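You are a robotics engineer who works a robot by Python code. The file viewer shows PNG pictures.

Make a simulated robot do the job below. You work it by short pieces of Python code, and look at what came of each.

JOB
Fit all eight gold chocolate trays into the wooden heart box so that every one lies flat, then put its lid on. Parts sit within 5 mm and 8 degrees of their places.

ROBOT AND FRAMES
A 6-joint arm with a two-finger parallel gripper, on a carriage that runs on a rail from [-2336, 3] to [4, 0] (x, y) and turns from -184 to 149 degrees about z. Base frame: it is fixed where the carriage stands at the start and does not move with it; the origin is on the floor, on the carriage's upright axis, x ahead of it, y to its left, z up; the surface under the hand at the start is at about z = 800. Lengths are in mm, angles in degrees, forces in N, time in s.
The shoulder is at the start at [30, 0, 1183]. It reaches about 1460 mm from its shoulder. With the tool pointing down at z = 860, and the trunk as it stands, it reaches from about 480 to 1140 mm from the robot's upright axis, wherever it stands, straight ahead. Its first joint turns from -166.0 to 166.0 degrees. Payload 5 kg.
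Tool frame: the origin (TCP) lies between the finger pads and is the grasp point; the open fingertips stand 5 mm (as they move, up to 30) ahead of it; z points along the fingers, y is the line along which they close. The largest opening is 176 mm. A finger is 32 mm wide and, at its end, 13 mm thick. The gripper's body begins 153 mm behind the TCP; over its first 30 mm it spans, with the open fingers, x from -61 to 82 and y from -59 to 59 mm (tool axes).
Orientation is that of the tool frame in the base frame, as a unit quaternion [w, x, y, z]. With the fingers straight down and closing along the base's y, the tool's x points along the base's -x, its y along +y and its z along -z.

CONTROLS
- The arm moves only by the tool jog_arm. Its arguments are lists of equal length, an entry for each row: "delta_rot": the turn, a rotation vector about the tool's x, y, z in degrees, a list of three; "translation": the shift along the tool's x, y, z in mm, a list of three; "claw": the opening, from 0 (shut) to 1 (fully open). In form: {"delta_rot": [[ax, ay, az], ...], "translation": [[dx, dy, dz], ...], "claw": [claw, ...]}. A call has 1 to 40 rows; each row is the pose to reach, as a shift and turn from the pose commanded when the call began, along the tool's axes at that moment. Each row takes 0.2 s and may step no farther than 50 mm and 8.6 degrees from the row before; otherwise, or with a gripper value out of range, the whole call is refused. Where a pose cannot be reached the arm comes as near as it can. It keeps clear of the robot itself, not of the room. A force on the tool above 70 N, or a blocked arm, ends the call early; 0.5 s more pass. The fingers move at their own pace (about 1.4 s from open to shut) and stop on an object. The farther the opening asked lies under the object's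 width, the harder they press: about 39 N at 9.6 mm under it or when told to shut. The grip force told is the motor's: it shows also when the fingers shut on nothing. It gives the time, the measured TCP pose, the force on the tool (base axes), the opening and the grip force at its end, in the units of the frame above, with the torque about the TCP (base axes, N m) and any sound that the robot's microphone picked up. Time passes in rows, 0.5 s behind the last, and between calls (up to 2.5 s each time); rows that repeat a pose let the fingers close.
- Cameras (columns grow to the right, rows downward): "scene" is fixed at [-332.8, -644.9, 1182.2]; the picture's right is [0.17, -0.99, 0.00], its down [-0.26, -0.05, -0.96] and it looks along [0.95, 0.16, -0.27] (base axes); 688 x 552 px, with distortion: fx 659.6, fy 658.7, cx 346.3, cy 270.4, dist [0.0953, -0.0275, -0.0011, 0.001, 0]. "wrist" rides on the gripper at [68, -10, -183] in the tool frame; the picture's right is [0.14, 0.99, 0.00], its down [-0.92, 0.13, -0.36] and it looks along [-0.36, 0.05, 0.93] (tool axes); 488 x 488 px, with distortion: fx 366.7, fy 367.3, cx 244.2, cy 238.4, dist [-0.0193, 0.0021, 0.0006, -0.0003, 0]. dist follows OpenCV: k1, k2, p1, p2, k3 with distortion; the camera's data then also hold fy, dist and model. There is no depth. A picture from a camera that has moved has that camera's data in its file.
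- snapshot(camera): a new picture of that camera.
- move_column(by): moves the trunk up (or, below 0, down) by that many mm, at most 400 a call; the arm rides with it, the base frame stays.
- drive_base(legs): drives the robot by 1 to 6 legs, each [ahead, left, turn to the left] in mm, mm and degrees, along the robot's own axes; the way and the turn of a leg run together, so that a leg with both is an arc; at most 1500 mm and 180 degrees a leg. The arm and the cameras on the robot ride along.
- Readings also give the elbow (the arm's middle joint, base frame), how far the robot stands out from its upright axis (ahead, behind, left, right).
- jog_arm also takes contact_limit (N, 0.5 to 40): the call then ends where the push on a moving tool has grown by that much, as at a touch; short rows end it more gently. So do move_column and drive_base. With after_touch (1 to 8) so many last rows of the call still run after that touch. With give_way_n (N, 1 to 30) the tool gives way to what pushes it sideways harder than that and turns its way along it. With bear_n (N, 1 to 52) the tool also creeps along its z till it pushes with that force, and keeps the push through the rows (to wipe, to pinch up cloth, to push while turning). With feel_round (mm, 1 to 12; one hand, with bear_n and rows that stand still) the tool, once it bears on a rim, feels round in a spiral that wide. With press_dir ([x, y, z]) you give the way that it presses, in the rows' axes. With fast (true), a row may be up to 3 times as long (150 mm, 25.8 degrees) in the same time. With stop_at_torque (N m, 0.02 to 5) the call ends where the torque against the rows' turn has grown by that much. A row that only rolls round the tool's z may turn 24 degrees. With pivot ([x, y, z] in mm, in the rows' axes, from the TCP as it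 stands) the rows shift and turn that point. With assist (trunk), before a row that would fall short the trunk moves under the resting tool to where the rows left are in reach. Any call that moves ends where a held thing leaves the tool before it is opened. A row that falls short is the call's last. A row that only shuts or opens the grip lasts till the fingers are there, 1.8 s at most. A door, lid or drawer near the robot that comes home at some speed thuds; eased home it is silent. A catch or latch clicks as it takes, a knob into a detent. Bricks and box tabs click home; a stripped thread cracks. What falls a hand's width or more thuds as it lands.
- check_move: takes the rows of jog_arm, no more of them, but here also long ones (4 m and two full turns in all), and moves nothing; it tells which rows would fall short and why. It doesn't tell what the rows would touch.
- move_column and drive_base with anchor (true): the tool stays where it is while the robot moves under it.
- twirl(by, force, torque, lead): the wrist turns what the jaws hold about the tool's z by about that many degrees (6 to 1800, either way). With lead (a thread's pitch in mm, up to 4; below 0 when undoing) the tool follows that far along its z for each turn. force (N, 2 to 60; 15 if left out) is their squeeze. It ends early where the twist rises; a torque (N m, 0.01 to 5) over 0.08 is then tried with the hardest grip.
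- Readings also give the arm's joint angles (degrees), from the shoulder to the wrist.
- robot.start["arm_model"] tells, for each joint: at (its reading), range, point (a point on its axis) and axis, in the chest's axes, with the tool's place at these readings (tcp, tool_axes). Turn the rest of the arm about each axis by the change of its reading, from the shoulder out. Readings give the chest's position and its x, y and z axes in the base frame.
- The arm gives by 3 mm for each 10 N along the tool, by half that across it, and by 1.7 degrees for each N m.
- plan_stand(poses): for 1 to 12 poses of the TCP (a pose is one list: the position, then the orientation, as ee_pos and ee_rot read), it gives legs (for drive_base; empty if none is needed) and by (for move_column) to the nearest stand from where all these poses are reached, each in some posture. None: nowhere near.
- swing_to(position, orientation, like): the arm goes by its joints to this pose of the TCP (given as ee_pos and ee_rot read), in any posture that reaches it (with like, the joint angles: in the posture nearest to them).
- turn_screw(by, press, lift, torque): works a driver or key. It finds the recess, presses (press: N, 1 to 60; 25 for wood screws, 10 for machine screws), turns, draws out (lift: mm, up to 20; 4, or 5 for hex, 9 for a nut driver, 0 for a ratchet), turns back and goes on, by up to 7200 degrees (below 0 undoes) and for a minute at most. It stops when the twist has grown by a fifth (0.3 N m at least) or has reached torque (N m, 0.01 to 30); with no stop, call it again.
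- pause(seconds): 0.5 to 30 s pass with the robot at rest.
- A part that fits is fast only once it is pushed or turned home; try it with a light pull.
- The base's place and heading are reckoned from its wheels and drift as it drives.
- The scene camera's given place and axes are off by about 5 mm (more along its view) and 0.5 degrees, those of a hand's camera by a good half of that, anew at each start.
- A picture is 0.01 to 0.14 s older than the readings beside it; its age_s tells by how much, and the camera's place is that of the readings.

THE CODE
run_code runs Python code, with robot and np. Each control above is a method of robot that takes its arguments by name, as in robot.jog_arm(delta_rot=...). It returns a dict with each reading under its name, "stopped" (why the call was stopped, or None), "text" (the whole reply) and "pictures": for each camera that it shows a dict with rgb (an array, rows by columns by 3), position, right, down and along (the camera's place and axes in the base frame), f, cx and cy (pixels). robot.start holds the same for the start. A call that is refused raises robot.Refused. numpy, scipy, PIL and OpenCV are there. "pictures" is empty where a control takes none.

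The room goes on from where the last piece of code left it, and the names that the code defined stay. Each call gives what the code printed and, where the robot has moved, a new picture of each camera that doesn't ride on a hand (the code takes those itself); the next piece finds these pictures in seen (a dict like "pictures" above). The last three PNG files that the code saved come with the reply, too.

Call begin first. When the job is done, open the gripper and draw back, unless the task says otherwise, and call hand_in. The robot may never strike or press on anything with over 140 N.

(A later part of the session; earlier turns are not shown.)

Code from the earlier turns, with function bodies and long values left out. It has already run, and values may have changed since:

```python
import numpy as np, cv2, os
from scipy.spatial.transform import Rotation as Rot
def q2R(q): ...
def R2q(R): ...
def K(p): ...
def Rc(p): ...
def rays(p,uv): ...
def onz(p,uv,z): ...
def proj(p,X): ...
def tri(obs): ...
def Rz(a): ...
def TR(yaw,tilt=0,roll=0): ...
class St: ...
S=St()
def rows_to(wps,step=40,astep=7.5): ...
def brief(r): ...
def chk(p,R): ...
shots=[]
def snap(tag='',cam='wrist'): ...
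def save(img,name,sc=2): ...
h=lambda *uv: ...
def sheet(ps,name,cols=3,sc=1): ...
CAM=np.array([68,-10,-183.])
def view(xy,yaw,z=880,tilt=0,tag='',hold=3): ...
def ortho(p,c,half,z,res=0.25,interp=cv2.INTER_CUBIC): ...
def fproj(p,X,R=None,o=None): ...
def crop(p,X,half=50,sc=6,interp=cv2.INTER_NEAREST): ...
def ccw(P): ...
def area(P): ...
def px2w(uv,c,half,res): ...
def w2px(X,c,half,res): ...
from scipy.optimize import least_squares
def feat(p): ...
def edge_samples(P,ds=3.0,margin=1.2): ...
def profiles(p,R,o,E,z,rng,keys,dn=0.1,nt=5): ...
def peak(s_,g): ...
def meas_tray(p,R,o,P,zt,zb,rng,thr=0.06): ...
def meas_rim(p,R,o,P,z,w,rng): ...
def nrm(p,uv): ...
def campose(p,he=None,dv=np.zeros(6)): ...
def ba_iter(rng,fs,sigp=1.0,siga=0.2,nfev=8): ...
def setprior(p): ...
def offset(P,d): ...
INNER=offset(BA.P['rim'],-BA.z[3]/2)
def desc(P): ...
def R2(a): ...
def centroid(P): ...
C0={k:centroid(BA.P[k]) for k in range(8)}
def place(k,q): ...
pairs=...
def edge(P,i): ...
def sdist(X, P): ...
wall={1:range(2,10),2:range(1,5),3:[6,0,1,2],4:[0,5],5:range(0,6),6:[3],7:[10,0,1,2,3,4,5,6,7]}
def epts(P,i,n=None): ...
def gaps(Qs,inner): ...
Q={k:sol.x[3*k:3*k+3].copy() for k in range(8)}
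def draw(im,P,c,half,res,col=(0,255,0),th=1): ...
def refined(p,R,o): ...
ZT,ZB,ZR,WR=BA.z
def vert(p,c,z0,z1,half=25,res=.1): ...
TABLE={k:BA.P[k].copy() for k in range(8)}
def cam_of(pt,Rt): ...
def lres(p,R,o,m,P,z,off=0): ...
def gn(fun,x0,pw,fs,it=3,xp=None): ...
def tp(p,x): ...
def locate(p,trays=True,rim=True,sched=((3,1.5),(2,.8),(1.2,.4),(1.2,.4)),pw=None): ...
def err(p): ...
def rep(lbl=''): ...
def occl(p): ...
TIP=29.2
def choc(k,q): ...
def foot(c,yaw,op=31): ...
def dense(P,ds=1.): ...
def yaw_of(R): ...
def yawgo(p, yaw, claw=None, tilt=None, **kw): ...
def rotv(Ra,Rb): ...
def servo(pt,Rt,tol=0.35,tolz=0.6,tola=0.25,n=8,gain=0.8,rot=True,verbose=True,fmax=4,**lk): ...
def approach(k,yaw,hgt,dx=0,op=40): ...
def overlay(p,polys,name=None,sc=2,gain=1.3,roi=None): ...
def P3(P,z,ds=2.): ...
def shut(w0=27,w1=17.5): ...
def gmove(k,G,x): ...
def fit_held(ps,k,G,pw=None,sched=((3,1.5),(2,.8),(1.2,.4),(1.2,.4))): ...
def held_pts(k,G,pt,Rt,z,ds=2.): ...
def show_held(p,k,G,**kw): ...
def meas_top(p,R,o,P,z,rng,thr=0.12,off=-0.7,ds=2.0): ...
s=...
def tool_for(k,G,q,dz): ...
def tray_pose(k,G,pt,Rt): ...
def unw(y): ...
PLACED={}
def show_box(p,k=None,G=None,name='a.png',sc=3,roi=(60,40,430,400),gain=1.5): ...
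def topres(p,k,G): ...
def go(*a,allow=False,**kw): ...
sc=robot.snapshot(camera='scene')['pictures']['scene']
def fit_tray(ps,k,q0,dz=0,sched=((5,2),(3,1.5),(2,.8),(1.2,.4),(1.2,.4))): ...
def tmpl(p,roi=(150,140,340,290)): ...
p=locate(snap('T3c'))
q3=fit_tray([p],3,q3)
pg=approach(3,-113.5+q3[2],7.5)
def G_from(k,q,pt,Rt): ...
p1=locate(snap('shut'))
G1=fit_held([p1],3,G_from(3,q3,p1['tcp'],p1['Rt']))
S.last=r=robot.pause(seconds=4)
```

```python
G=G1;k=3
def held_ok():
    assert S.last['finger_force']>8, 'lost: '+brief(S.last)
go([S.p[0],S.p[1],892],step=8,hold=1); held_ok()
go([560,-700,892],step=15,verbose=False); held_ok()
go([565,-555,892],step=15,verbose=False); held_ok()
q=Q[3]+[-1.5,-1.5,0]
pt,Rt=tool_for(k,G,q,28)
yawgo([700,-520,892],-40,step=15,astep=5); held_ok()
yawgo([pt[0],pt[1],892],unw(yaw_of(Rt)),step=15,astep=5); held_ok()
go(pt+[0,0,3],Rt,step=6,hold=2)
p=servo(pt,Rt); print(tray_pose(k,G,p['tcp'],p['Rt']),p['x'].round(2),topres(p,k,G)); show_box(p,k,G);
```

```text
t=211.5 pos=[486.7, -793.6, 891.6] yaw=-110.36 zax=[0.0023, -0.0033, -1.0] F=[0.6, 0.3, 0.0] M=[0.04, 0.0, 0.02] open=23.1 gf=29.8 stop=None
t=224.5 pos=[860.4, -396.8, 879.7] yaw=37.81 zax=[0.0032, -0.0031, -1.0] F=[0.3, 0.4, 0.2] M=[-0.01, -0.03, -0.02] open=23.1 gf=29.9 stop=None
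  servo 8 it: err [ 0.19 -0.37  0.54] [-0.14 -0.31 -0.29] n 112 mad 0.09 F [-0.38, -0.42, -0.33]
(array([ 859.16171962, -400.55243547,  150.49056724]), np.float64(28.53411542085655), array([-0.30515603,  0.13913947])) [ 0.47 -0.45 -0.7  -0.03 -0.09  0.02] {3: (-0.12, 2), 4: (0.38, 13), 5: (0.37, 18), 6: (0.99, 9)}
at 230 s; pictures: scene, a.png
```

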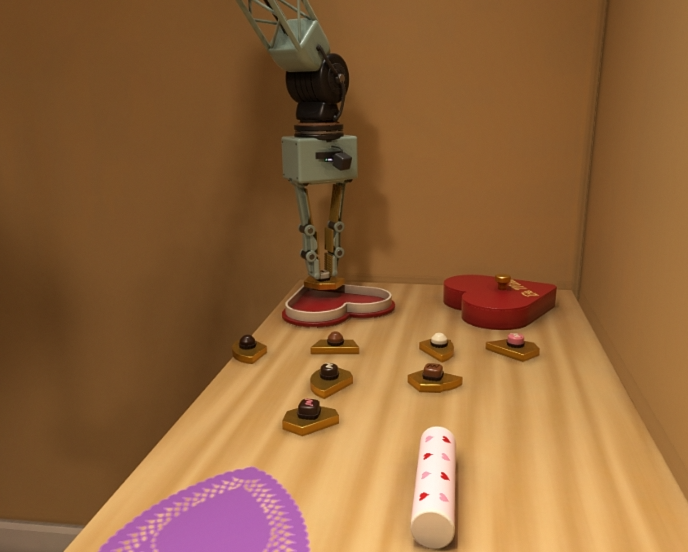

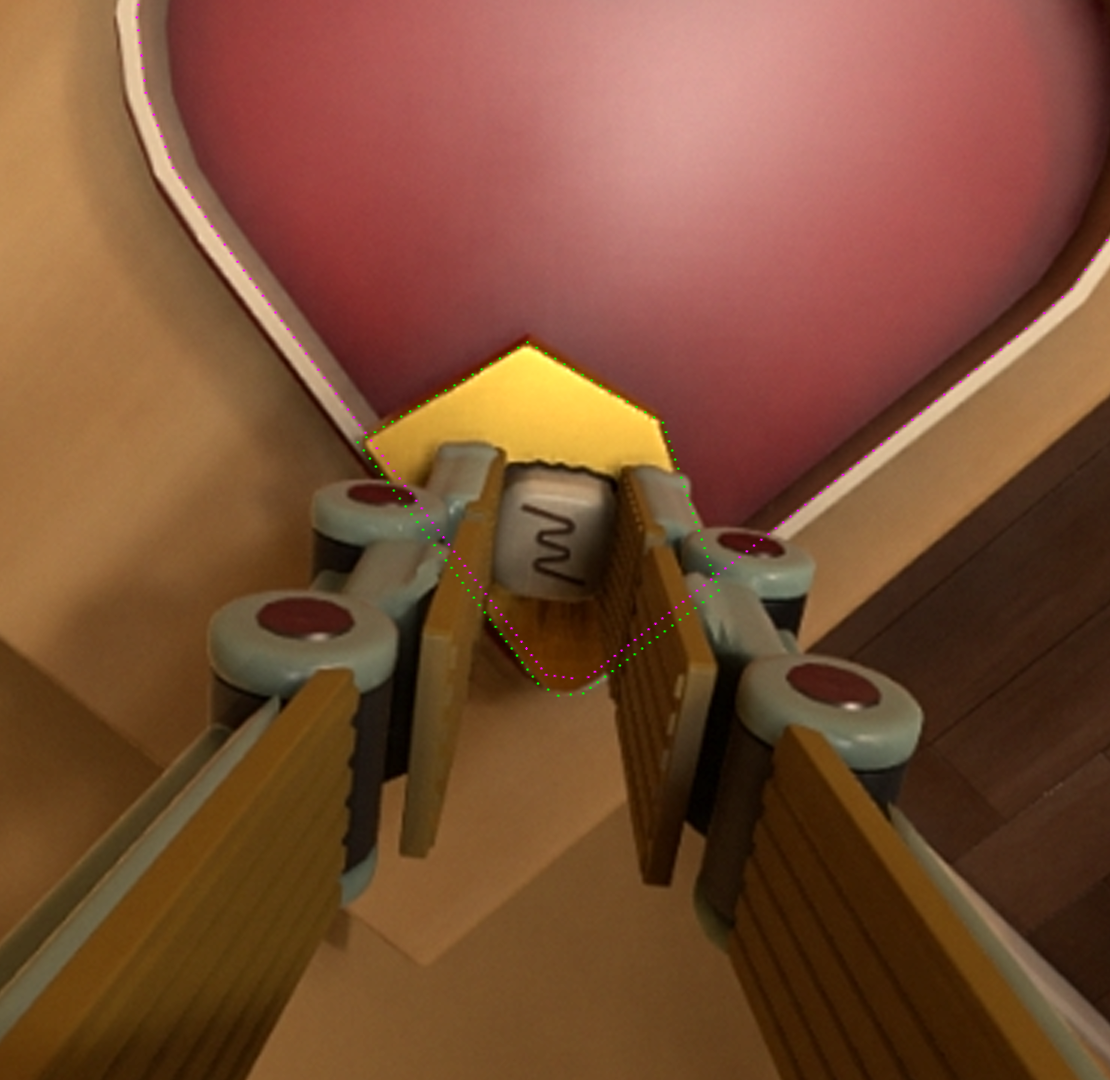

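```python
def col(by,allow=False,**kw):
    z0=S.last['chest position'][2]
    r=robot.move_column(by=float(by),**kw); S.last=r
    S.p=S.p+[0,0,(r['chest position'][2]-z0) if r['stopped'] else by]
    if r['stopped'] and not allow: print(brief(r)); raise RuntimeError('stopped: '+str(r['stopped']))
    return r
def st(lbl=''):
    p=locate(snap(lbl)); q,h_,tl=tray_pose(k,G,p['tcp'],p['Rt'])
    print(lbl,'dq',(q-Q[k]).round(2),'h',round(h_,2),'tilt',tl.round(2),'chest',S.last['chest position'][2],'F',S.last.get('mean force',S.last['contact_force']),'n',p['n'],round(p['mad'],2)); return p
st('start')
for by,kw in [(6,{}),(-3,{}),(-1,{}),(-1,{'contact_limit':3}),(-1,{'contact_limit':3})]:
    r=col(by,**kw); st(str(by))
print(r['text'])
go(hold=2,verbose=False); st('jog0')
```

```text
start dq [-1.04 -2.02 -0.31] h 28.56 tilt [-0.31  0.13] chest 1183.5 F [-0.38, -0.42, -0.33] n 114 0.1
6 dq [-1.16 -1.99 -0.28] h 33.65 tilt [-0.34  0.13] chest 1186.3 F [-0.9, 0.5, 0.0] n 113 0.09
-3 dq [-1.09 -2.05 -0.29] h 31.02 tilt [-0.29  0.1 ] chest 1186.4 F [1.1, -0.1, -0.5] n 116 0.1
-1 dq [-1.12 -1.99 -0.3 ] h 30.08 tilt [-0.17  0.1 ] chest 1186.3 F [0.5, -0.5, -0.4] n 114 0.1
-1 dq [-1.13 -1.98 -0.25] h 28.65 tilt [-0.19  0.11] chest 1186.3 F [-0.2, -0.4, -0.6] n 113 0.08
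-1 dq [-1.11 -2.08 -0.26] h 28.07 tilt [-0.23  0.1 ] chest 1183.3 F [0.3, -0.1, 0.8] n 114 0.1
t: 233.9
ee_pos: [859.5, -400.8, 875.2]
ee_rot: [0.001, -0.319, 0.948, -0.002]
contact_force: [0.3, -0.1, 0.8]
moment: [0.01, -0.03, 0.01]
opening: 23.1
finger_force: 29.1
joint angles: [25.8, 55.3, 0.0, 80.6, -0.2, 43.8, -62.8]
elbow: [530.6, -244.5, 1515.4]
trunk travel left (down, up): [-150.0, 200.0]
robot x, y, heading: [3.4, -1.4, -0.0]
stands out: [928.0, 2566.0, 349.0, 471.0]
chest position: [-0.4, -0.5, 1183.3]
chest axes: [[1.0, 0.0, 0.0001], [0.0, 1.0, -0.0001], [-0.0001, 0.0001, 1.0]]
jog0 dq [-1.13 -2.14 -0.29] h 27.87 tilt [-0.25  0.  ] chest 1183.3 F [0.16, 0.06, -0.21] n 113 0.11
at 235 s; pictures: scene
```

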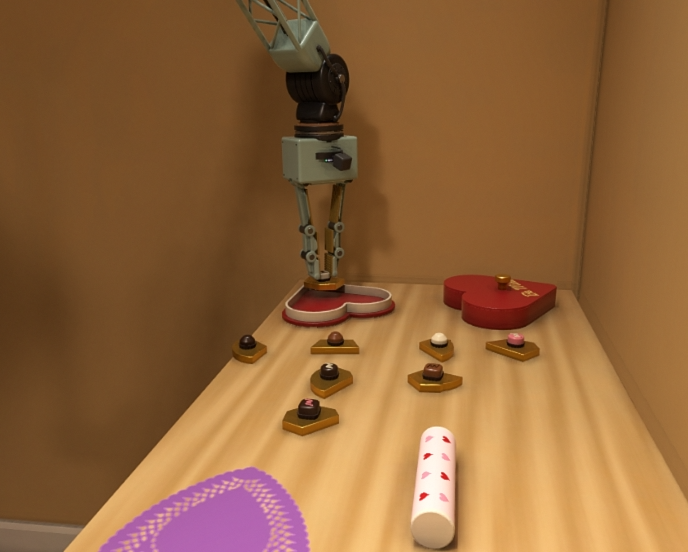

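```python
def col(by,allow=False,**kw):
    z0=S.last['ee_pos'][2]
    r=robot.move_column(by=float(by),**kw); S.last=r
    S.p=S.p+[0,0,(r['ee_pos'][2]-z0) if r['stopped'] else by]
    if r['stopped'] and not allow: print(brief(r)); raise RuntimeError('stopped: '+str(r['stopped']))
    return r
def plan(gw=0.25,fixed={}):
    free=[j for j in range(8) if j not in fixed]
    def mk(x): 
        D=dict(fixed); D.update({j:x[3*i:3*i+3] for i,j in enumerate(free)}); return D
    def f(x):
        gi,g2=gaps(mk(x),INNER); gi=np.concatenate(gi); return np.r_[0.5*(gi-1.25),2*np.minimum(gi-0.7,0),np.concatenate([(g-gw)*np.sqrt(12/len(g)) for g in g2])]
    s_=least_squares(f,np.concatenate([Q[j] for j in free])); return mk(s_.x)
def clear(k,q):
    W=place(k,q); out={'wall':round(float(np.percentile(-sdist(np.vstack([epts(W,i) for i in wall[k]]),INNER),10)),2)} if k in wall else {}
    for a_,i,b_,j in pairs:
        if k in (a_,b_):
            o_,ie,io=(b_,i,j) if a_==k else (a_,j,i)
            if o_ in PLACED:
                A0,A1=edge(place(o_,PLACED[o_]),io); t=(A1-A0)/np.linalg.norm(A1-A0); out[o_]=((np.array(edge(W,ie))-A0)@np.array([t[1],-t[0]])).round(2).tolist()
    return out
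QO=plan()
for j in range(8): print(j,(QO[j]-Q[j]).round(2),clear(j,QO[j]))
print([g.mean().round(2).item() for g in gaps(QO,INNER)[0]])
p=st('start'); h_=tray_pose(k,G,p['tcp'],p['Rt'])[1]
col(10.5-h_,contact_limit=3); p=st('low')
pt,Rt=tool_for(k,G,QO[3],10.5)
p=servo(pt,Rt,tol=0.25,tolz=1.2,gain=0.6,n=10); p=st('aligned'); print(clear(k,tray_pose(k,G,p['tcp'],p['Rt'])[0]),topres(p,k,G),p['x'].round(2)); show_box(p,k,G);
```

```text
0 [-0.03  0.03  0.03] {}
1 [-0.46  0.3   0.09] {'wall': 0.13}
2 [-0.31 -0.36 -0.32] {'wall': 0.15}
3 [ 0.52  0.33 -0.06] {'wall': 0.1}
4 [ 0.38 -0.21 -0.04] {'wall': 0.16}
5 [-0.53 -0.24 -0.07] {'wall': 0.18}
6 [ 0.02  0.43 -0.01] {'wall': 0.22}
7 [ 0.   -0.56  0.1 ] {'wall': 0.01}
[1.0, 1.22, 1.29, 1.11, 1.1, 1.36, 1.26, 1.25, 1.24, 1.07, 1.06, 1.42, 1.12, 1.27]
start dq [-1.14 -2.12 -0.28] h 27.85 tilt [-0.25  0.01] chest 1183.3 F [0.16, 0.06, -0.21] n 113 0.11
low dq [-0.88 -1.99 -0.29] h 11.49 tilt [-0.28  0.1 ] chest 1166.4 F [0.6, 0.3, 0.2] n 110 0.09
  servo 10 it: err [ 0.58  0.33 -0.56] [-0.11  0.07  0.35] n 112 mad 0.08 F [-0.98, -0.43, 0.08]
aligned dq [1.04 0.57 0.29] h 9.94 tilt [0.07 0.12] chest 1166.4 F [-0.98, -0.43, 0.08] n 112 0.08
{'wall': -0.41} {3: (-0.1, 2), 4: (0.39, 13), 5: (0.4, 18), 6: (0.9, 9)} [-0.21 -0.51  0.4  -0.04  0.01  0.02]
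at 243 s; pictures: scene, a.png
```

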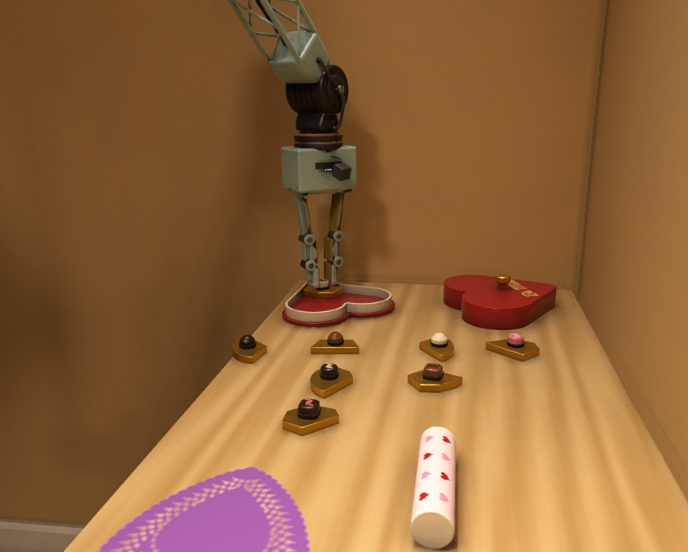

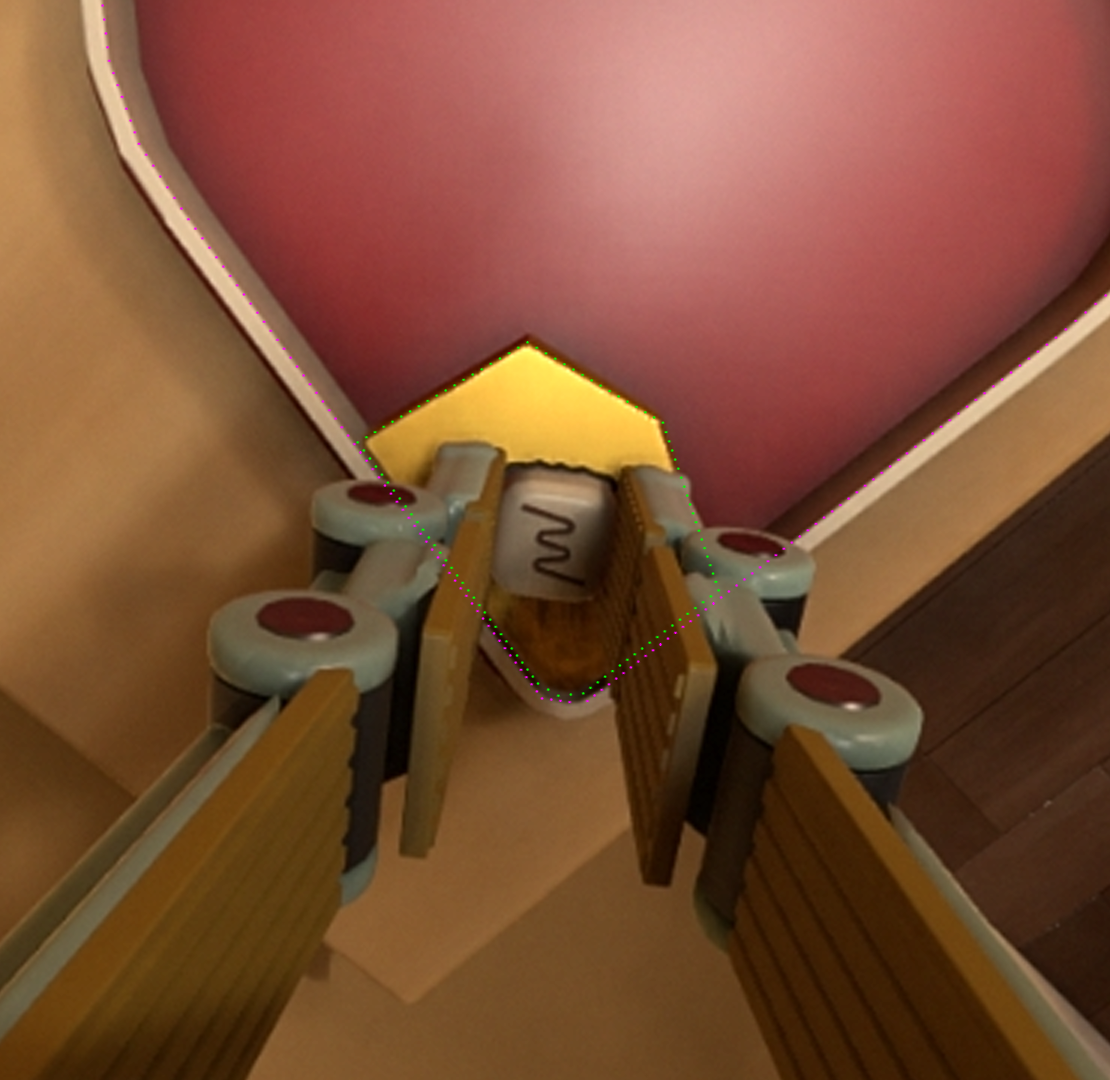

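```python
for s_ in [s for s in shots[-13:] if s['tag']=='sv']: print((s['cmd_p0']-pt).round(2),(s['tcp']-pt).round(2),rotv(s['cmd_R0'],Rt).round(2),rotv(s['Rt'],Rt).round(2))
for i in range(6):
    col(-0.8); S.last=robot.pause(seconds=0.8); p=st('down')
    if S.last['mean force'][2]>1.5: break
```

```text
Traceback (most recent call last):
  File "code32", line 2, in <module>
    for s_ in [s for s in shots[-13:] if s['tag']=='sv']: print((s['cmd_p0']-pt).round(2),(s['tcp']-pt).round(2),rotv(s['cmd_R0'],Rt).round(2),rotv(s['Rt'],Rt).round(2))
                                                                 ~^^^^^^^^^^
TypeError: string indices must be integers, not 'str'
at 243 s; pictures: none, as the robot has not moved
```

```python
def trace(pt,Rt,n=13):
    for u in [u for u in shots[-n:] if u['tag']=='sv']: print((u['cmd_p0']-pt).round(2),(u['tcp']-pt).round(2),rotv(u['cmd_R0'],Rt).round(2),rotv(u['Rt'],Rt).round(2))
trace(pt,Rt)
for i in range(6):
    col(-0.8); S.last=robot.pause(seconds=0.8); p=st('down')
    if S.last['mean force'][2]>1.5: break
```

```text
[-2.54 -2.89 -0.09] [-1.63 -2.23  0.99] [ 0.1  -0.2  -0.15] [-0.1  -0.28 -0.22]
[-0.9  -0.66 -1.08] [-0.91 -0.59 -1.44] [ 0.1  -0.03 -0.01] [-0.03 -0.03  0.18]
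[ 0.01 -0.06  0.37] [ 0.2   0.47 -0.  ] [ 0.1  -0.03 -0.12] [-0.2  -0.09 -0.16]
[-0.12 -0.35  0.37] [ 0.18  0.41 -0.11] [ 0.1  -0.03 -0.02] [-0.18 -0.11 -0.16]
[-0.22 -0.6   0.43] [-0.9   0.07  0.09] [ 0.1  -0.03  0.08] [-0.12 -0.16  0.32]
[ 0.32 -0.64  0.38] [ 0.19  0.34 -0.27] [ 0.1  -0.03 -0.12] [-0.15 -0.08 -0.21]
[ 0.2  -0.84  0.54] [ 0.21 -0.82  0.86] [ 0.1  -0.03  0.01] [-0.05 -0.05 -0.18]
[ 0.08 -0.35  0.03] [ 0.01  0.33 -0.34] [ 0.1  -0.03  0.11] [-0.09 -0.07  0.36]
[ 0.07 -0.55  0.23] [-0.04  0.34  0.61] [ 0.1  -0.03 -0.1 ] [-0.17 -0.11 -0.16]
[ 0.1  -0.75 -0.14] [-0.15  0.33 -0.57] [ 0.1  -0.03 -0.01] [-0.15 -0.1  -0.15]
[ 0.19 -0.95  0.2 ] [ 0.58  0.33 -0.56] [ 0.1  -0.03  0.08] [-0.11  0.07  0.35]
down dq [1.04 0.6  0.29] h 9.16 tilt [0.03 0.1 ] chest 1166.4 F [-0.61, 0.05, 0.91] n 112 0.07
down dq [1.04 0.6  0.29] h 9.16 tilt [0.02 0.1 ] chest 1166.4 F [-0.38, 0.01, 1.35] n 112 0.08
down dq [1.07 0.55 0.28] h 9.1 tilt [0.03 0.09] chest 1163.4 F [-0.43, 0.66, 4.57] n 112 0.07
at 247 s; pictures: scene
```

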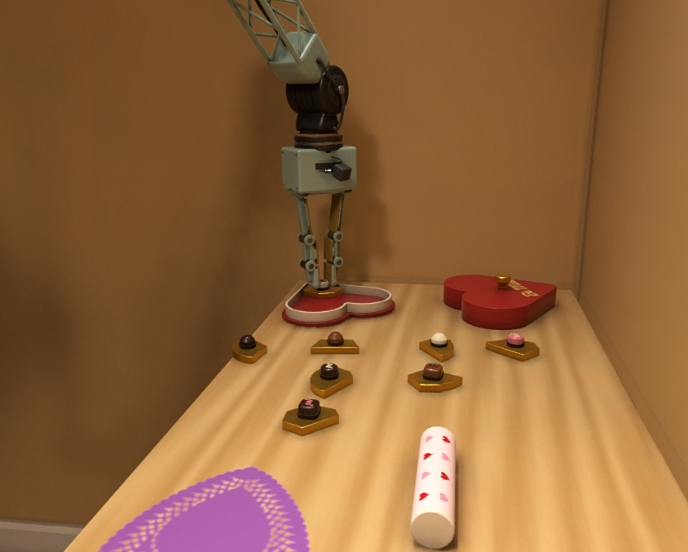

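```python
ZF=9.0
col(1.0); 
go(claw=20.5/176,hold=1,verbose=False); r=go(claw=30/176,hold=2); 
p=st('released'); print(topres(p,k,G))
col(25)
PLACED[3]=Q[3]+[1.05,.57,.28]
def look(xy=(810,-425),yaw=-90,z=900):
    R=TR(yaw); c=R@CAM
    go([S.p[0],S.p[1],max(S.p[2],z)],verbose=False)
    yawgo([xy[0]-c[0],xy[1]-c[1],z],yaw,claw=max(S.claw,100/176)); go(hold=3,verbose=False)
    return locate(snap('look'),trays=False)
p=look((840,-400)); print(p['x'].round(2),p['n'],p['mad'])
TOPB=lambda sl:np.interp(sl,[-0.45,-0.22,-0.07,0.07,0.22,0.45],[-0.5,-0.38,-0.29,-0.05,0.12,0.33])
def fit_placed(ps,k,q0,sched=((1.2,.8),(1.0,.4),(0.8,.4))):
    q=np.array(q0,float); z=810.8+ZF
    for rng,fs in sched:
        M=[]
        for p in ps:
            m=meas_top(p,Rc(p),p['position'],place(k,q),z,rng,thr=0.15,off=-0.9)
            if m is not None and len(m['e']): m['ray']=nrm(p,m['uv']); M.append((p,m))
        fun=lambda x:np.concatenate([lres(p,Rc(p),p['position'],m,place(k,q+x),z,-0.7+TOPB(m['sl'])) for p,m in M])
        x,r,cov=gn(fun,np.zeros(3),np.array([.3,.3,.3]),fs); q=q+x
    print('  placed',k,'dq',(q-Q[k]).round(2),'n',len(r),'mad',np.median(np.abs(r)).round(2),clear(k,q)); return q
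fit_placed([p],3,PLACED[3])
def boxview(p,name='a.png',c=(800,-440),half=110,res=.2,gain=1.3,lines=True):
    im=np.clip(ortho(p,c,half,ZT+ZF,res)*gain,0,255).astype(np.uint8)
    if lines:
        for j,q_ in PLACED.items():
            for u in w2px(dense(place(j,q_),2.5),c,half,res): cv2.circle(im,tuple(np.round(u*16).astype(int).tolist()),14,(0,255,255),-1,cv2.LINE_AA,4)
    save(im,name,1)
boxview(p)
```

```text
t=249.3 pos=[860.4, -398.4, 855.4] yaw=37.70 zax=[-0.0019, -0.0006, -1.0] F=[-0.9, 0.5, 0.4] M=[0.0, -0.01, 0.01] open=29.3 gf=0.1 stop=None
released dq [0.93 0.6  0.3 ] h 8.17 tilt [-0.01  0.  ] chest 1163.4 F [0.03, 0.3, 1.05] n 114 0.08
{1: (-0.14, 1), 2: (0.8, 2), 3: (-0.23, 2), 4: (0.17, 13), 5: (0.31, 18), 6: (1.22, 12)}
[ 0.7   0.8   1.47  0.09  0.02 -0.02] 190 0.0644252458819577
  placed 3 dq [ 0.91  0.15 -0.13] n 96 mad 0.13 {'wall': -0.16}
at 256 s; pictures: scene, a.png
```

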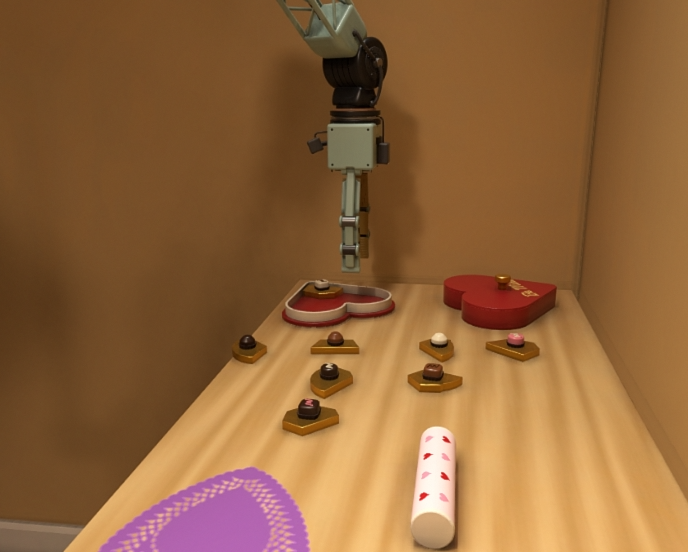

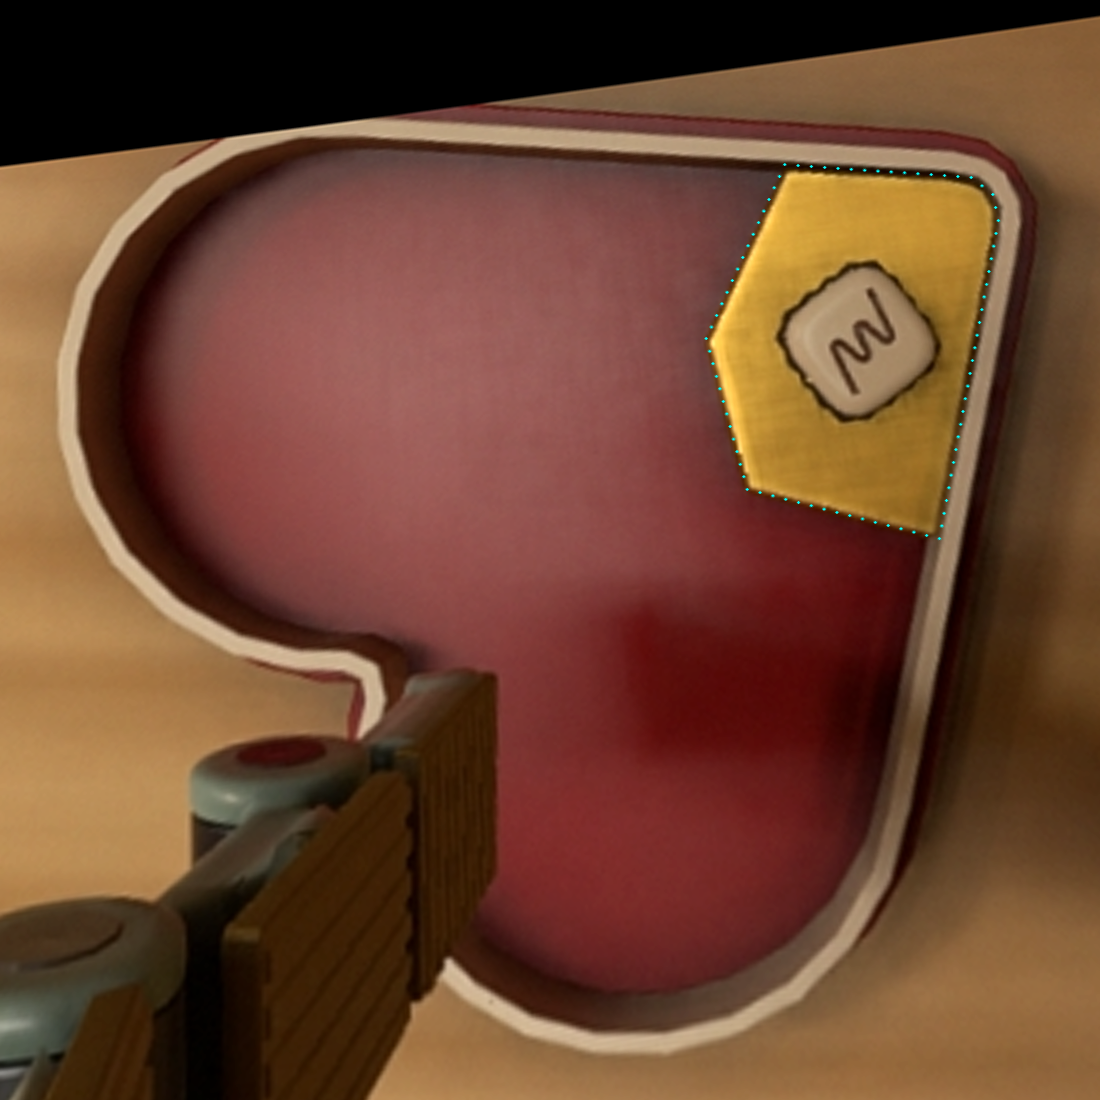

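```python
pA=p
pB=look((740,-420),0,900); pC=look((800,-330),-90,895)
for z_ in (7.5,8.25,9,9.75):
    ZF=z_; print(z_); 
    for u in (pA,pB,pC): fit_placed([u],3,PLACED[3])
ZF=9.0
def box_shift():
    u=look((700,-450),-150,905); a_=locate(dict(u),trays=False); b_=locate(dict(u),rim=False)
    print('box shift (rim-based minus tray-based tcp)',(b_['tcp']-a_['tcp']).round(2),rotv(b_['Rt'],a_['Rt']).round(2),a_['n'],b_['n']); return u
u=box_shift(); save(u['rgb'],'a.png')
```

```text
7.5
  placed 3 dq [ 0.98  0.08 -0.08] n 95 mad 0.34 {'wall': -0.23}
  placed 3 dq [ 1.67  1.21 -0.23] n 54 mad 0.12 {'wall': -1.26}
  placed 3 dq [ 0.55 -0.82 -0.59] n 49 mad 0.11 {'wall': -0.09}
8.25
  placed 3 dq [ 0.95  0.13 -0.11] n 96 mad 0.24 {'wall': -0.2}
  placed 3 dq [ 1.31  1.02 -0.19] n 52 mad 0.13 {'wall': -0.89}
  placed 3 dq [ 0.47 -0.59 -0.46] n 50 mad 0.12 {'wall': 0.06}
9
  placed 3 dq [ 0.91  0.15 -0.13] n 96 mad 0.13 {'wall': -0.16}
  placed 3 dq [ 0.92  0.85 -0.21] n 54 mad 0.15 {'wall': -0.5}
  placed 3 dq [ 0.38 -0.35 -0.27] n 51 mad 0.14 {'wall': 0.24}
9.75
  placed 3 dq [ 0.86  0.17 -0.12] n 96 mad 0.12 {'wall': -0.11}
  placed 3 dq [0.63 0.64 0.27] n 51 mad 0.17 {'wall': -0.14}
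  placed 3 dq [ 0.29 -0.1  -0.08] n 51 mad 0.17 {'wall': 0.41}
box shift (rim-based minus tray-based tcp) [-0.35  0.03 -0.43] [-0.09 -0.08  0.  ] 72 197
at 268 s; pictures: scene, a.png
```

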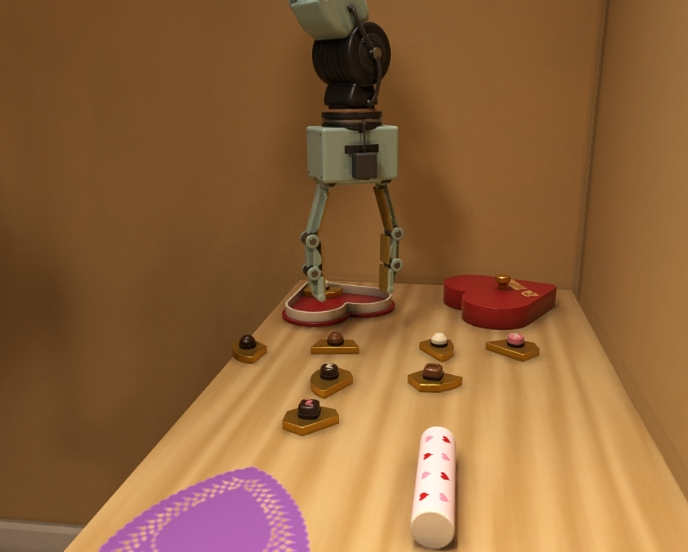

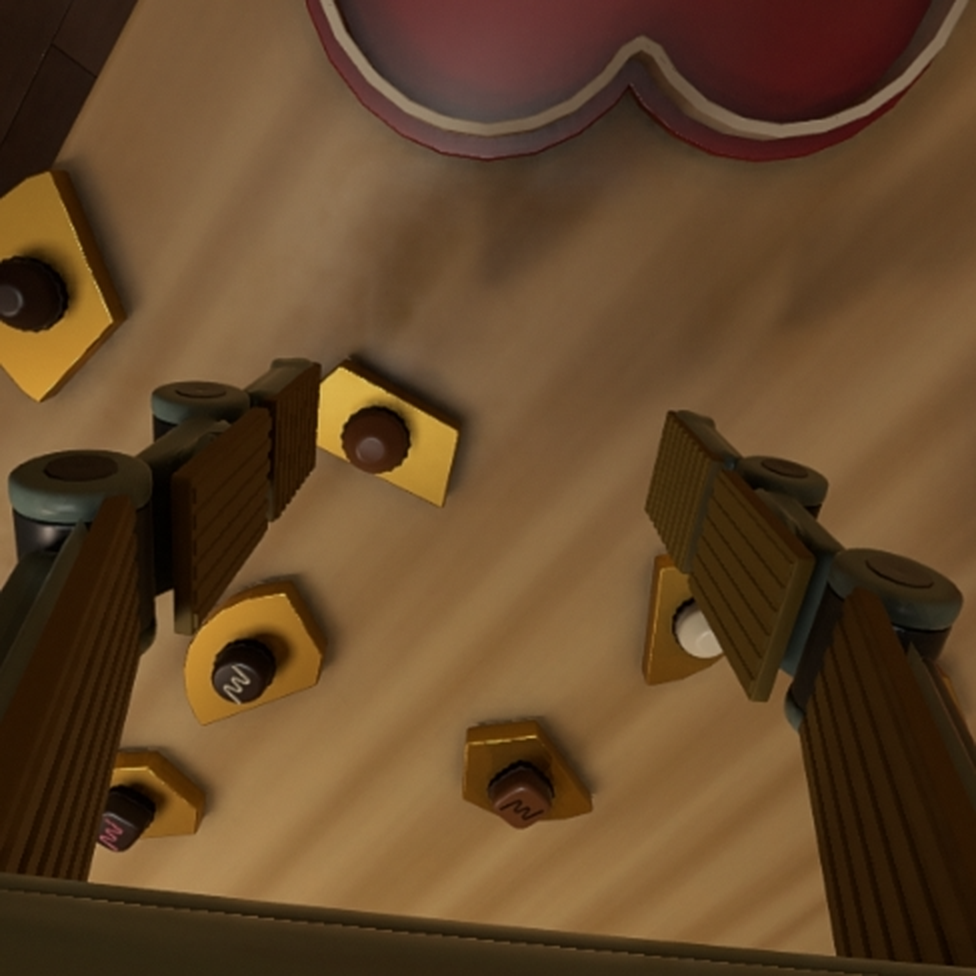

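```python
ZF=9.4; PLACED[3]=Q[3]+[0.75,0.3,0.0]
occl_prev=occl
def occl(p):
    if 92<p['opening']<170:
        m=np.zeros((488,488),np.uint8)
        cv2.fillPoly(m,[np.array([(0,430),(488,470),(488,488),(0,488)])],1)
        cv2.fillPoly(m,[np.array([(0,228),(70,195),(130,176),(165,176),(165,242),(100,322),(84,322),(50,445),(0,445)])],1)
        cv2.fillPoly(m,[np.array([(332,200),(360,204),(418,232),(485,280),(488,480),(412,480),(390,360),(372,352),(318,258)])],1)
        m[:2]=1;m[:,:2]=1;m[:,-2:]=1; return m
    return occl_prev(p)
def approach(k_,yaw,hgt,dx=0,op=40):
    c=centroid(TABLE[k_]); R=TR(yaw); xy=c-(R@np.array([dx,0,0]))[:2]
    go([S.p[0],S.p[1],max(S.p[2],900)],verbose=False)
    yawgo([*xy,900],yaw,claw=op/176)
    go([*xy,870],hold=2,verbose=False)
    p=servo([*xy,870],R,tol=0.45,tolz=2,tola=0.45,n=6,gain=0.7)
    zg=810.8+hgt+TIP
    col(zg+1-p['tcp'][2],contact_limit=5); p=locate(snap('g'))
    for i in range(3):
        if abs(p['tcp'][2]-zg)<0.3: break
        col(zg-p['tcp'][2]); p=locate(snap('g'))
    print('  at grasp: err',(p['tcp']-[*xy,zg]).round(2),rotv(p['Rt'],R).round(2),p['n'],round(p['mad'],2)); return p
def grab(k_,q0=None):
    global k,G
    k=k_; q0=np.r_[C0[k],0] if q0 is None else q0
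    shut(27,14.2); TABLE.pop(k)
    p1=locate(snap('shut')); print('  tcp',p1['tcp'].round(2),'before',pg['tcp'].round(2),p1['n'])
    tcp=p1['tcp'].copy() if p1['n']>25 else pg['tcp'].copy(); tcp[2]=pg['tcp'][2] if abs(tcp[2]-pg['tcp'][2])>0.6 else (tcp[2]+pg['tcp'][2])/2
    G=fit_held([p1],k,G_from(k,q0,tcp,pg['Rt'])); print('  ',topres(p1,k,G))
    col(6); p2=snap('lift'); print('  ',topres(p2,k,G),S.last['finger_force'])
    sheet([show_held(p1,k,G,sc=4,roi=(150,120,340,300)),show_held(p2,k,G,sc=4,roi=(150,120,340,300))],'a.png',2)
    return p1
pg=approach(6,-93-Q[6][2],3.5,dx=6)
p1=grab(6)
```

```text
servo 1 it: err [ 0.38 -0.24  0.51] [-0.09 -0.02  0.23] n 229 mad 0.16 F [-0.33, -0.43, 0.24]
  at grasp: err [0.78 0.06 0.75] [-0.08  0.08  0.19] 180 0.17
  ask 23.8 open 24.0 gf 0.1 [0.24, -0.42, -0.12]
  ask 20.6 open 23.2 gf 8.9 [0.22, -0.06, -0.13]
  ask 17.4 open 23.2 gf 17.5 [-0.03, -0.3, -0.07]
  ask 14.2 open 23.2 gf 29.5 [0.0, -0.26, 0.12]
  tcp [ 611.77 -471.95  844.22] before [ 611.66 -472.03  844.25] 117
  held fit x [-0.24  0.    0.05  0.    0.07  0.25] sd [0.11 0.14 0.23 0.4  0.39 0.19] n 37 mad 0.07
   {0: (-0.03, 7), 1: (-0.01, 8), 2: (0.04, 7), 3: (0.01, 36)}
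   {0: (-0.02, 7), 1: (-0.02, 8), 2: (0.05, 7), 3: (-0.06, 36)} 30.1
at 284 s; pictures: scene, a.png
```

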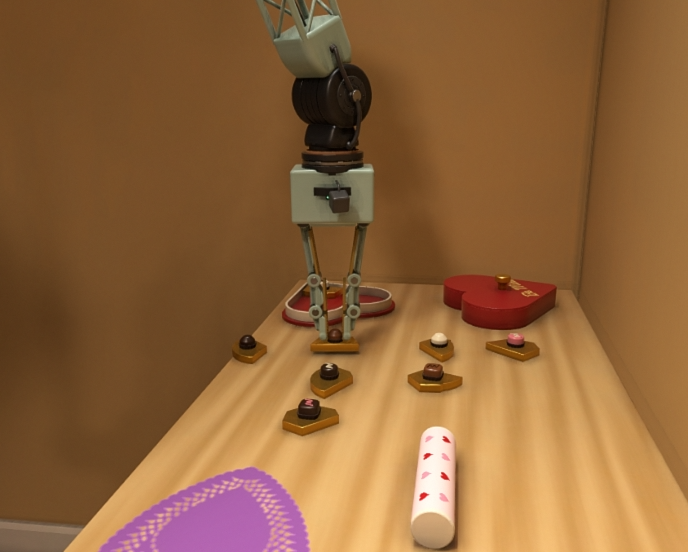

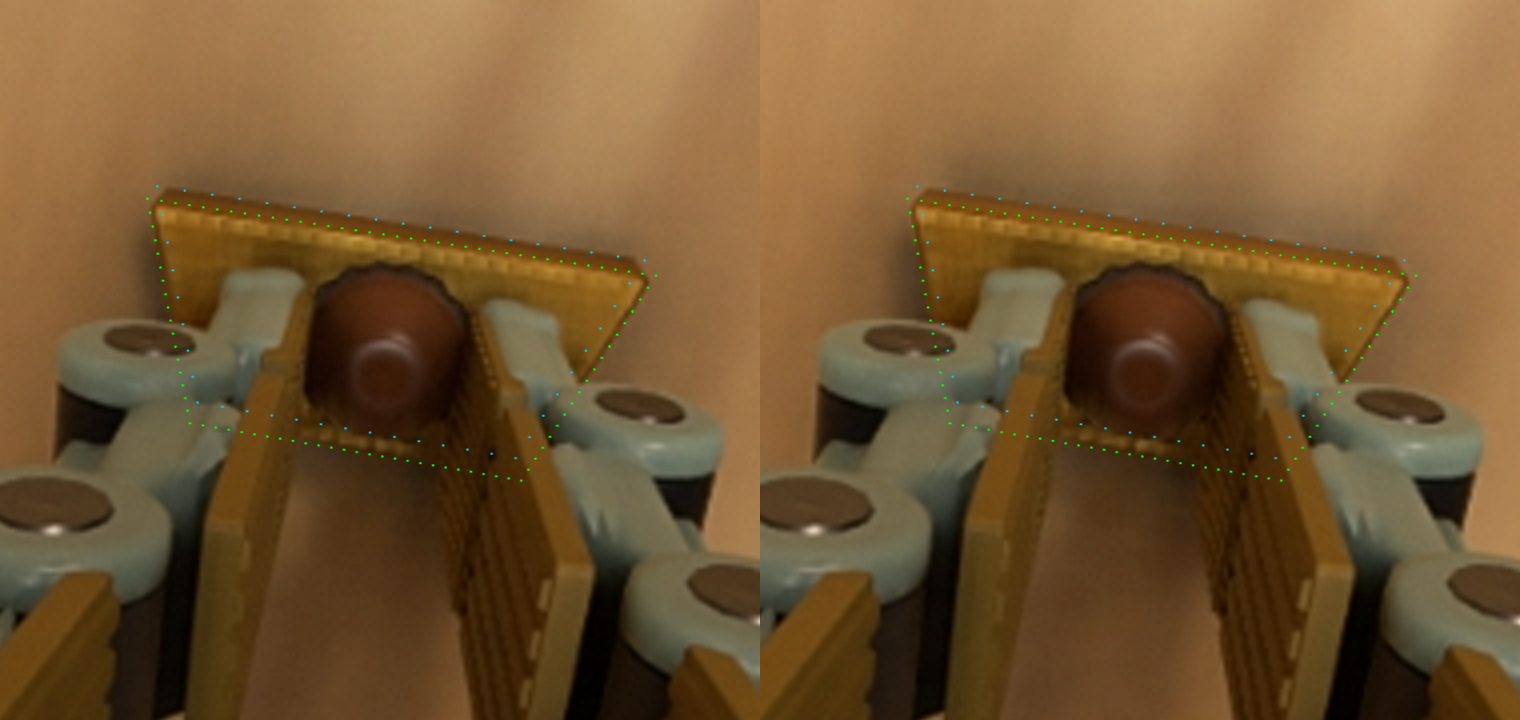

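```python
def cur():
    p=locate(snap('sv'),trays=False); q,h_,tl=tray_pose(k,G,p['tcp'],p['Rt']); q[2]=Q[k][2]+(q[2]-Q[k][2]+180)%360-180; return p,q,h_,tl
def align(qt,ht,tol=0.3,tola=0.4,n=14,tolh=1.3,fmax=3.0,cond=None):
    for i in range(n+1):
        p,q,h_,tl=cur(); e=np.r_[qt[:2]-q[:2],ht-h_]; ea=qt[2]-q[2]
        ok=np.linalg.norm(e[:2])<tol and abs(ea)<tola and abs(e[2])<tolh and np.linalg.norm(tl)<0.5
        if cond is not None: ok=ok or (cond(q) and abs(e[2])<tolh)
        if ok or i==n: break
        g=0.9 if np.linalg.norm(e[:2])>1.3 else 0.5
        d=e*g; d[2]=e[2]*0.5 if abs(e[2])>0.8 else 0
        rv=np.zeros(3)
        if abs(ea)>tola*0.9: rv[2]=ea*(0.9 if abs(ea)>1 else 0.5)
        if np.linalg.norm(tl)>0.4: rv[:2]=0.6*np.array([tl[1],-tl[0]])
        Rd=Rot.from_rotvec(np.radians(rv)).as_matrix(); c=np.r_[q[:2],805+h_]-p['tcp']
        r=go(S.p+d+c-Rd@c,Rd@S.R,hold=2,verbose=False)
        if np.linalg.norm(r['mean force'])>fmax: print('  force',r['mean force']); p,q,h_,tl=cur(); break
    print(f'  align {i} it ok={ok}: dq',(q-Q[k]).round(2),'err',(q-qt).round(2),'h',round(h_,2),'tilt',tl.round(2),'F',S.last.get('mean force'),'n',p['n'],round(p['mad'],2),clear(k,q))
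    return p,q,h_
def carry(qt,via=(),dz=50):
    z=G[0][2]+dz
    go([S.p[0],S.p[1],z],step=8,hold=1,verbose=False); held_ok()
    pt,Rt=tool_for(k,G,qt,dz); y0=unw(yaw_of(S.R)); y1=unw(yaw_of(Rt))
    pts=[S.p[:2].copy()]+[np.array(v,float) for v in via]+[pt[:2]]; L=np.r_[0,np.cumsum([np.linalg.norm(pts[i+1]-pts[i]) for i in range(len(pts)-1)])]
    for i in range(1,len(pts)):
        f_=L[i]/L[-1] if not via else (L[i]-L[1])/(L[-1]-L[1])
        yawgo([*pts[i],z],y0+(y1-y0)*f_,step=15,astep=5); held_ok()
    go(pt,Rt,hold=2,verbose=False); held_ok()
def lower(ht,lim=3):
    p,q,h_,tl=cur(); r=col(ht-h_,contact_limit=lim,allow=True); S.last=robot.pause(seconds=0.6); p,q,h_,tl=cur()
    print('  lower: dq',(q-Q[k]).round(2),'h',round(h_,2),'F',S.last['mean force'],'TOUCH' if r['stopped'] else ''); return r['stopped'],p,q,h_
def setdown(n=6):
    for i in range(n):
        col(-0.9); S.last=robot.pause(seconds=0.8)
        if S.last['mean force'][2]>1.8: break
    p,q,h_,tl=cur(); print('  set: dq',(q-Q[k]).round(2),'h',round(h_,2),'F',S.last['mean force'],clear(k,q),topres(p,k,G)); return p,q,h_
def release(q,op=30):
    if S.last['mean force'][2]>3: col(0.9)
    go(claw=20.5/176,hold=1,verbose=False); r=go(claw=op/176,hold=2,verbose=False); print('  released',r['opening'],r['mean force'])
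    PLACED[k]=q.copy(); col(30)
    go(S.p+[0,0,15],verbose=False)
    t=S.last['trunk travel left (down, up)'][0]+150
    if abs(t)>12 and t>0: col(t)
QO=plan(0.15,PLACED); print(QO[6]-Q[6],clear(6,QO[6]))
qo=QO[6]+[-2,-2,0]
carry(qo); align(qo,50,tol=0.6,tolh=3)
t_,p,q,h_=lower(ZF+2.5); assert not t_
p,q,h_=align(QO[6],ZF+2.5); print(topres(p,k,G)); show_box(p,k,G); print(S.last['trunk travel left (down, up)'])
```

```text
[ 0.15143545  0.5040214  -0.005353  ] {'wall': 0.14, 3: [1.4, 1.35]}
  align 1 it ok=True: dq [-1.9  -1.89 -0.11] err [-0.06 -0.39 -0.1 ] h 50.34 tilt [0.06 0.12] F [0.45, -0.13, -0.5] n 154 0.08 {'wall': 2.6, 3: [2.29, 2.17]}
  lower: dq [-1.69 -1.91 -0.09] h 12.33 F [0.22, 0.06, -0.41] 
  align 1 it ok=True: dq [-0.07  0.49 -0.06] err [-0.22 -0.01 -0.05] h 12.27 tilt [-0.03  0.15] F [0.37, -0.08, -0.17] n 160 0.08 {'wall': 0.14, 3: [1.6, 1.52]}
{0: (0.21, 7), 1: (0.96, 7), 2: (0.82, 7), 3: (-0.5, 25)}
[-97.0, 253.0]
at 296 s; pictures: scene, a.png
```

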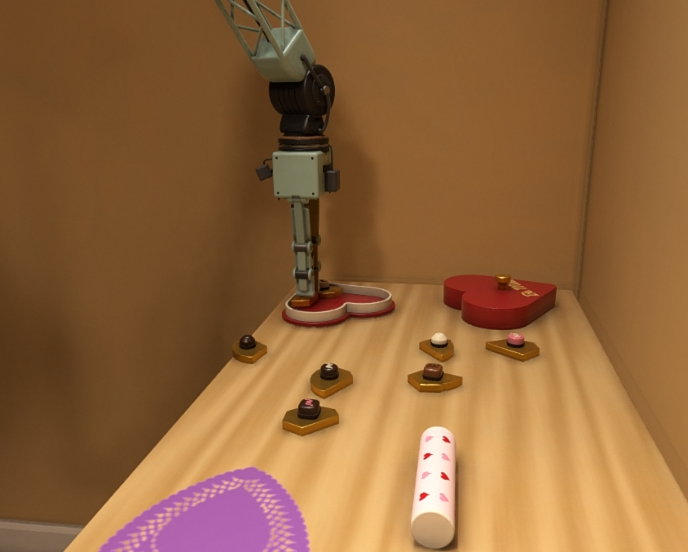

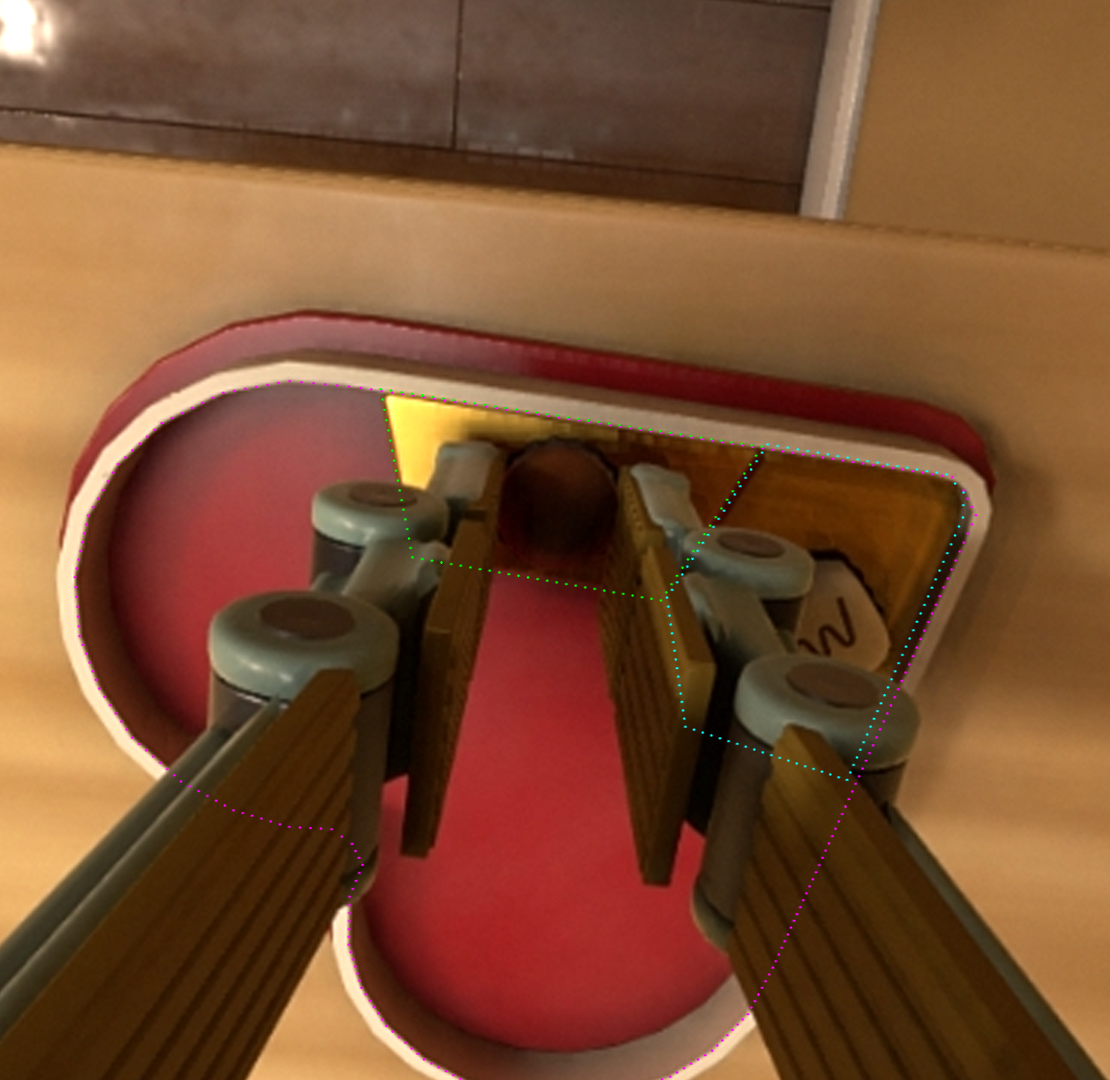

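```python
qt=Q[6]+[0.7,0.55,0]
p,q,h_=align(qt,ZF+2.5)
p,q,h_=setdown(); assert h_<ZF+0.8
release(q)
def survey(xy=(810,-420),yaw=-90,z=900,name='a.png',upd=True):
    p=look(xy,yaw,z); print('  cam resid',p['x'].round(2),p['n'],round(p['mad'],2))
    for j in list(PLACED):
        try:
            qq=fit_placed([p],j,PLACED[j])
            if upd: PLACED[j]=qq
        except Exception as e: print(j,'fit failed',e)
    boxview(p,name); return p
p=survey((825,-395))
```

```text
align 3 it ok=True: dq [ 0.88  0.56 -0.05] err [ 0.18  0.01 -0.05] h 12.09 tilt [0.02 0.11] F [0.13, 0.22, 0.18] n 160 0.08 {'wall': 0.03, 3: [0.77, 0.69]}
  set: dq [ 0.89  0.51 -0.07] h 9.09 F [-0.06, -0.74, 2.38] {'wall': 0.07, 3: [0.74, 0.64]} {0: (0.22, 7), 1: (0.78, 8), 2: (0.81, 7), 3: (-0.37, 7)}
  released 29.5 [0.22, -0.04, 0.25]
  cam resid [0.4  0.83 0.84 0.08 0.03 0.05] 210 0.07
  placed 3 dq [ 0.79 -0.02 -0.31] n 94 mad 0.14 {'wall': -0.13, 6: [0.95, 0.84]}
  placed 6 dq [1.05 0.65 0.09] n 92 mad 0.12 {'wall': -0.11, 3: [0.73, 0.95]}
at 312 s; pictures: scene, a.png
```

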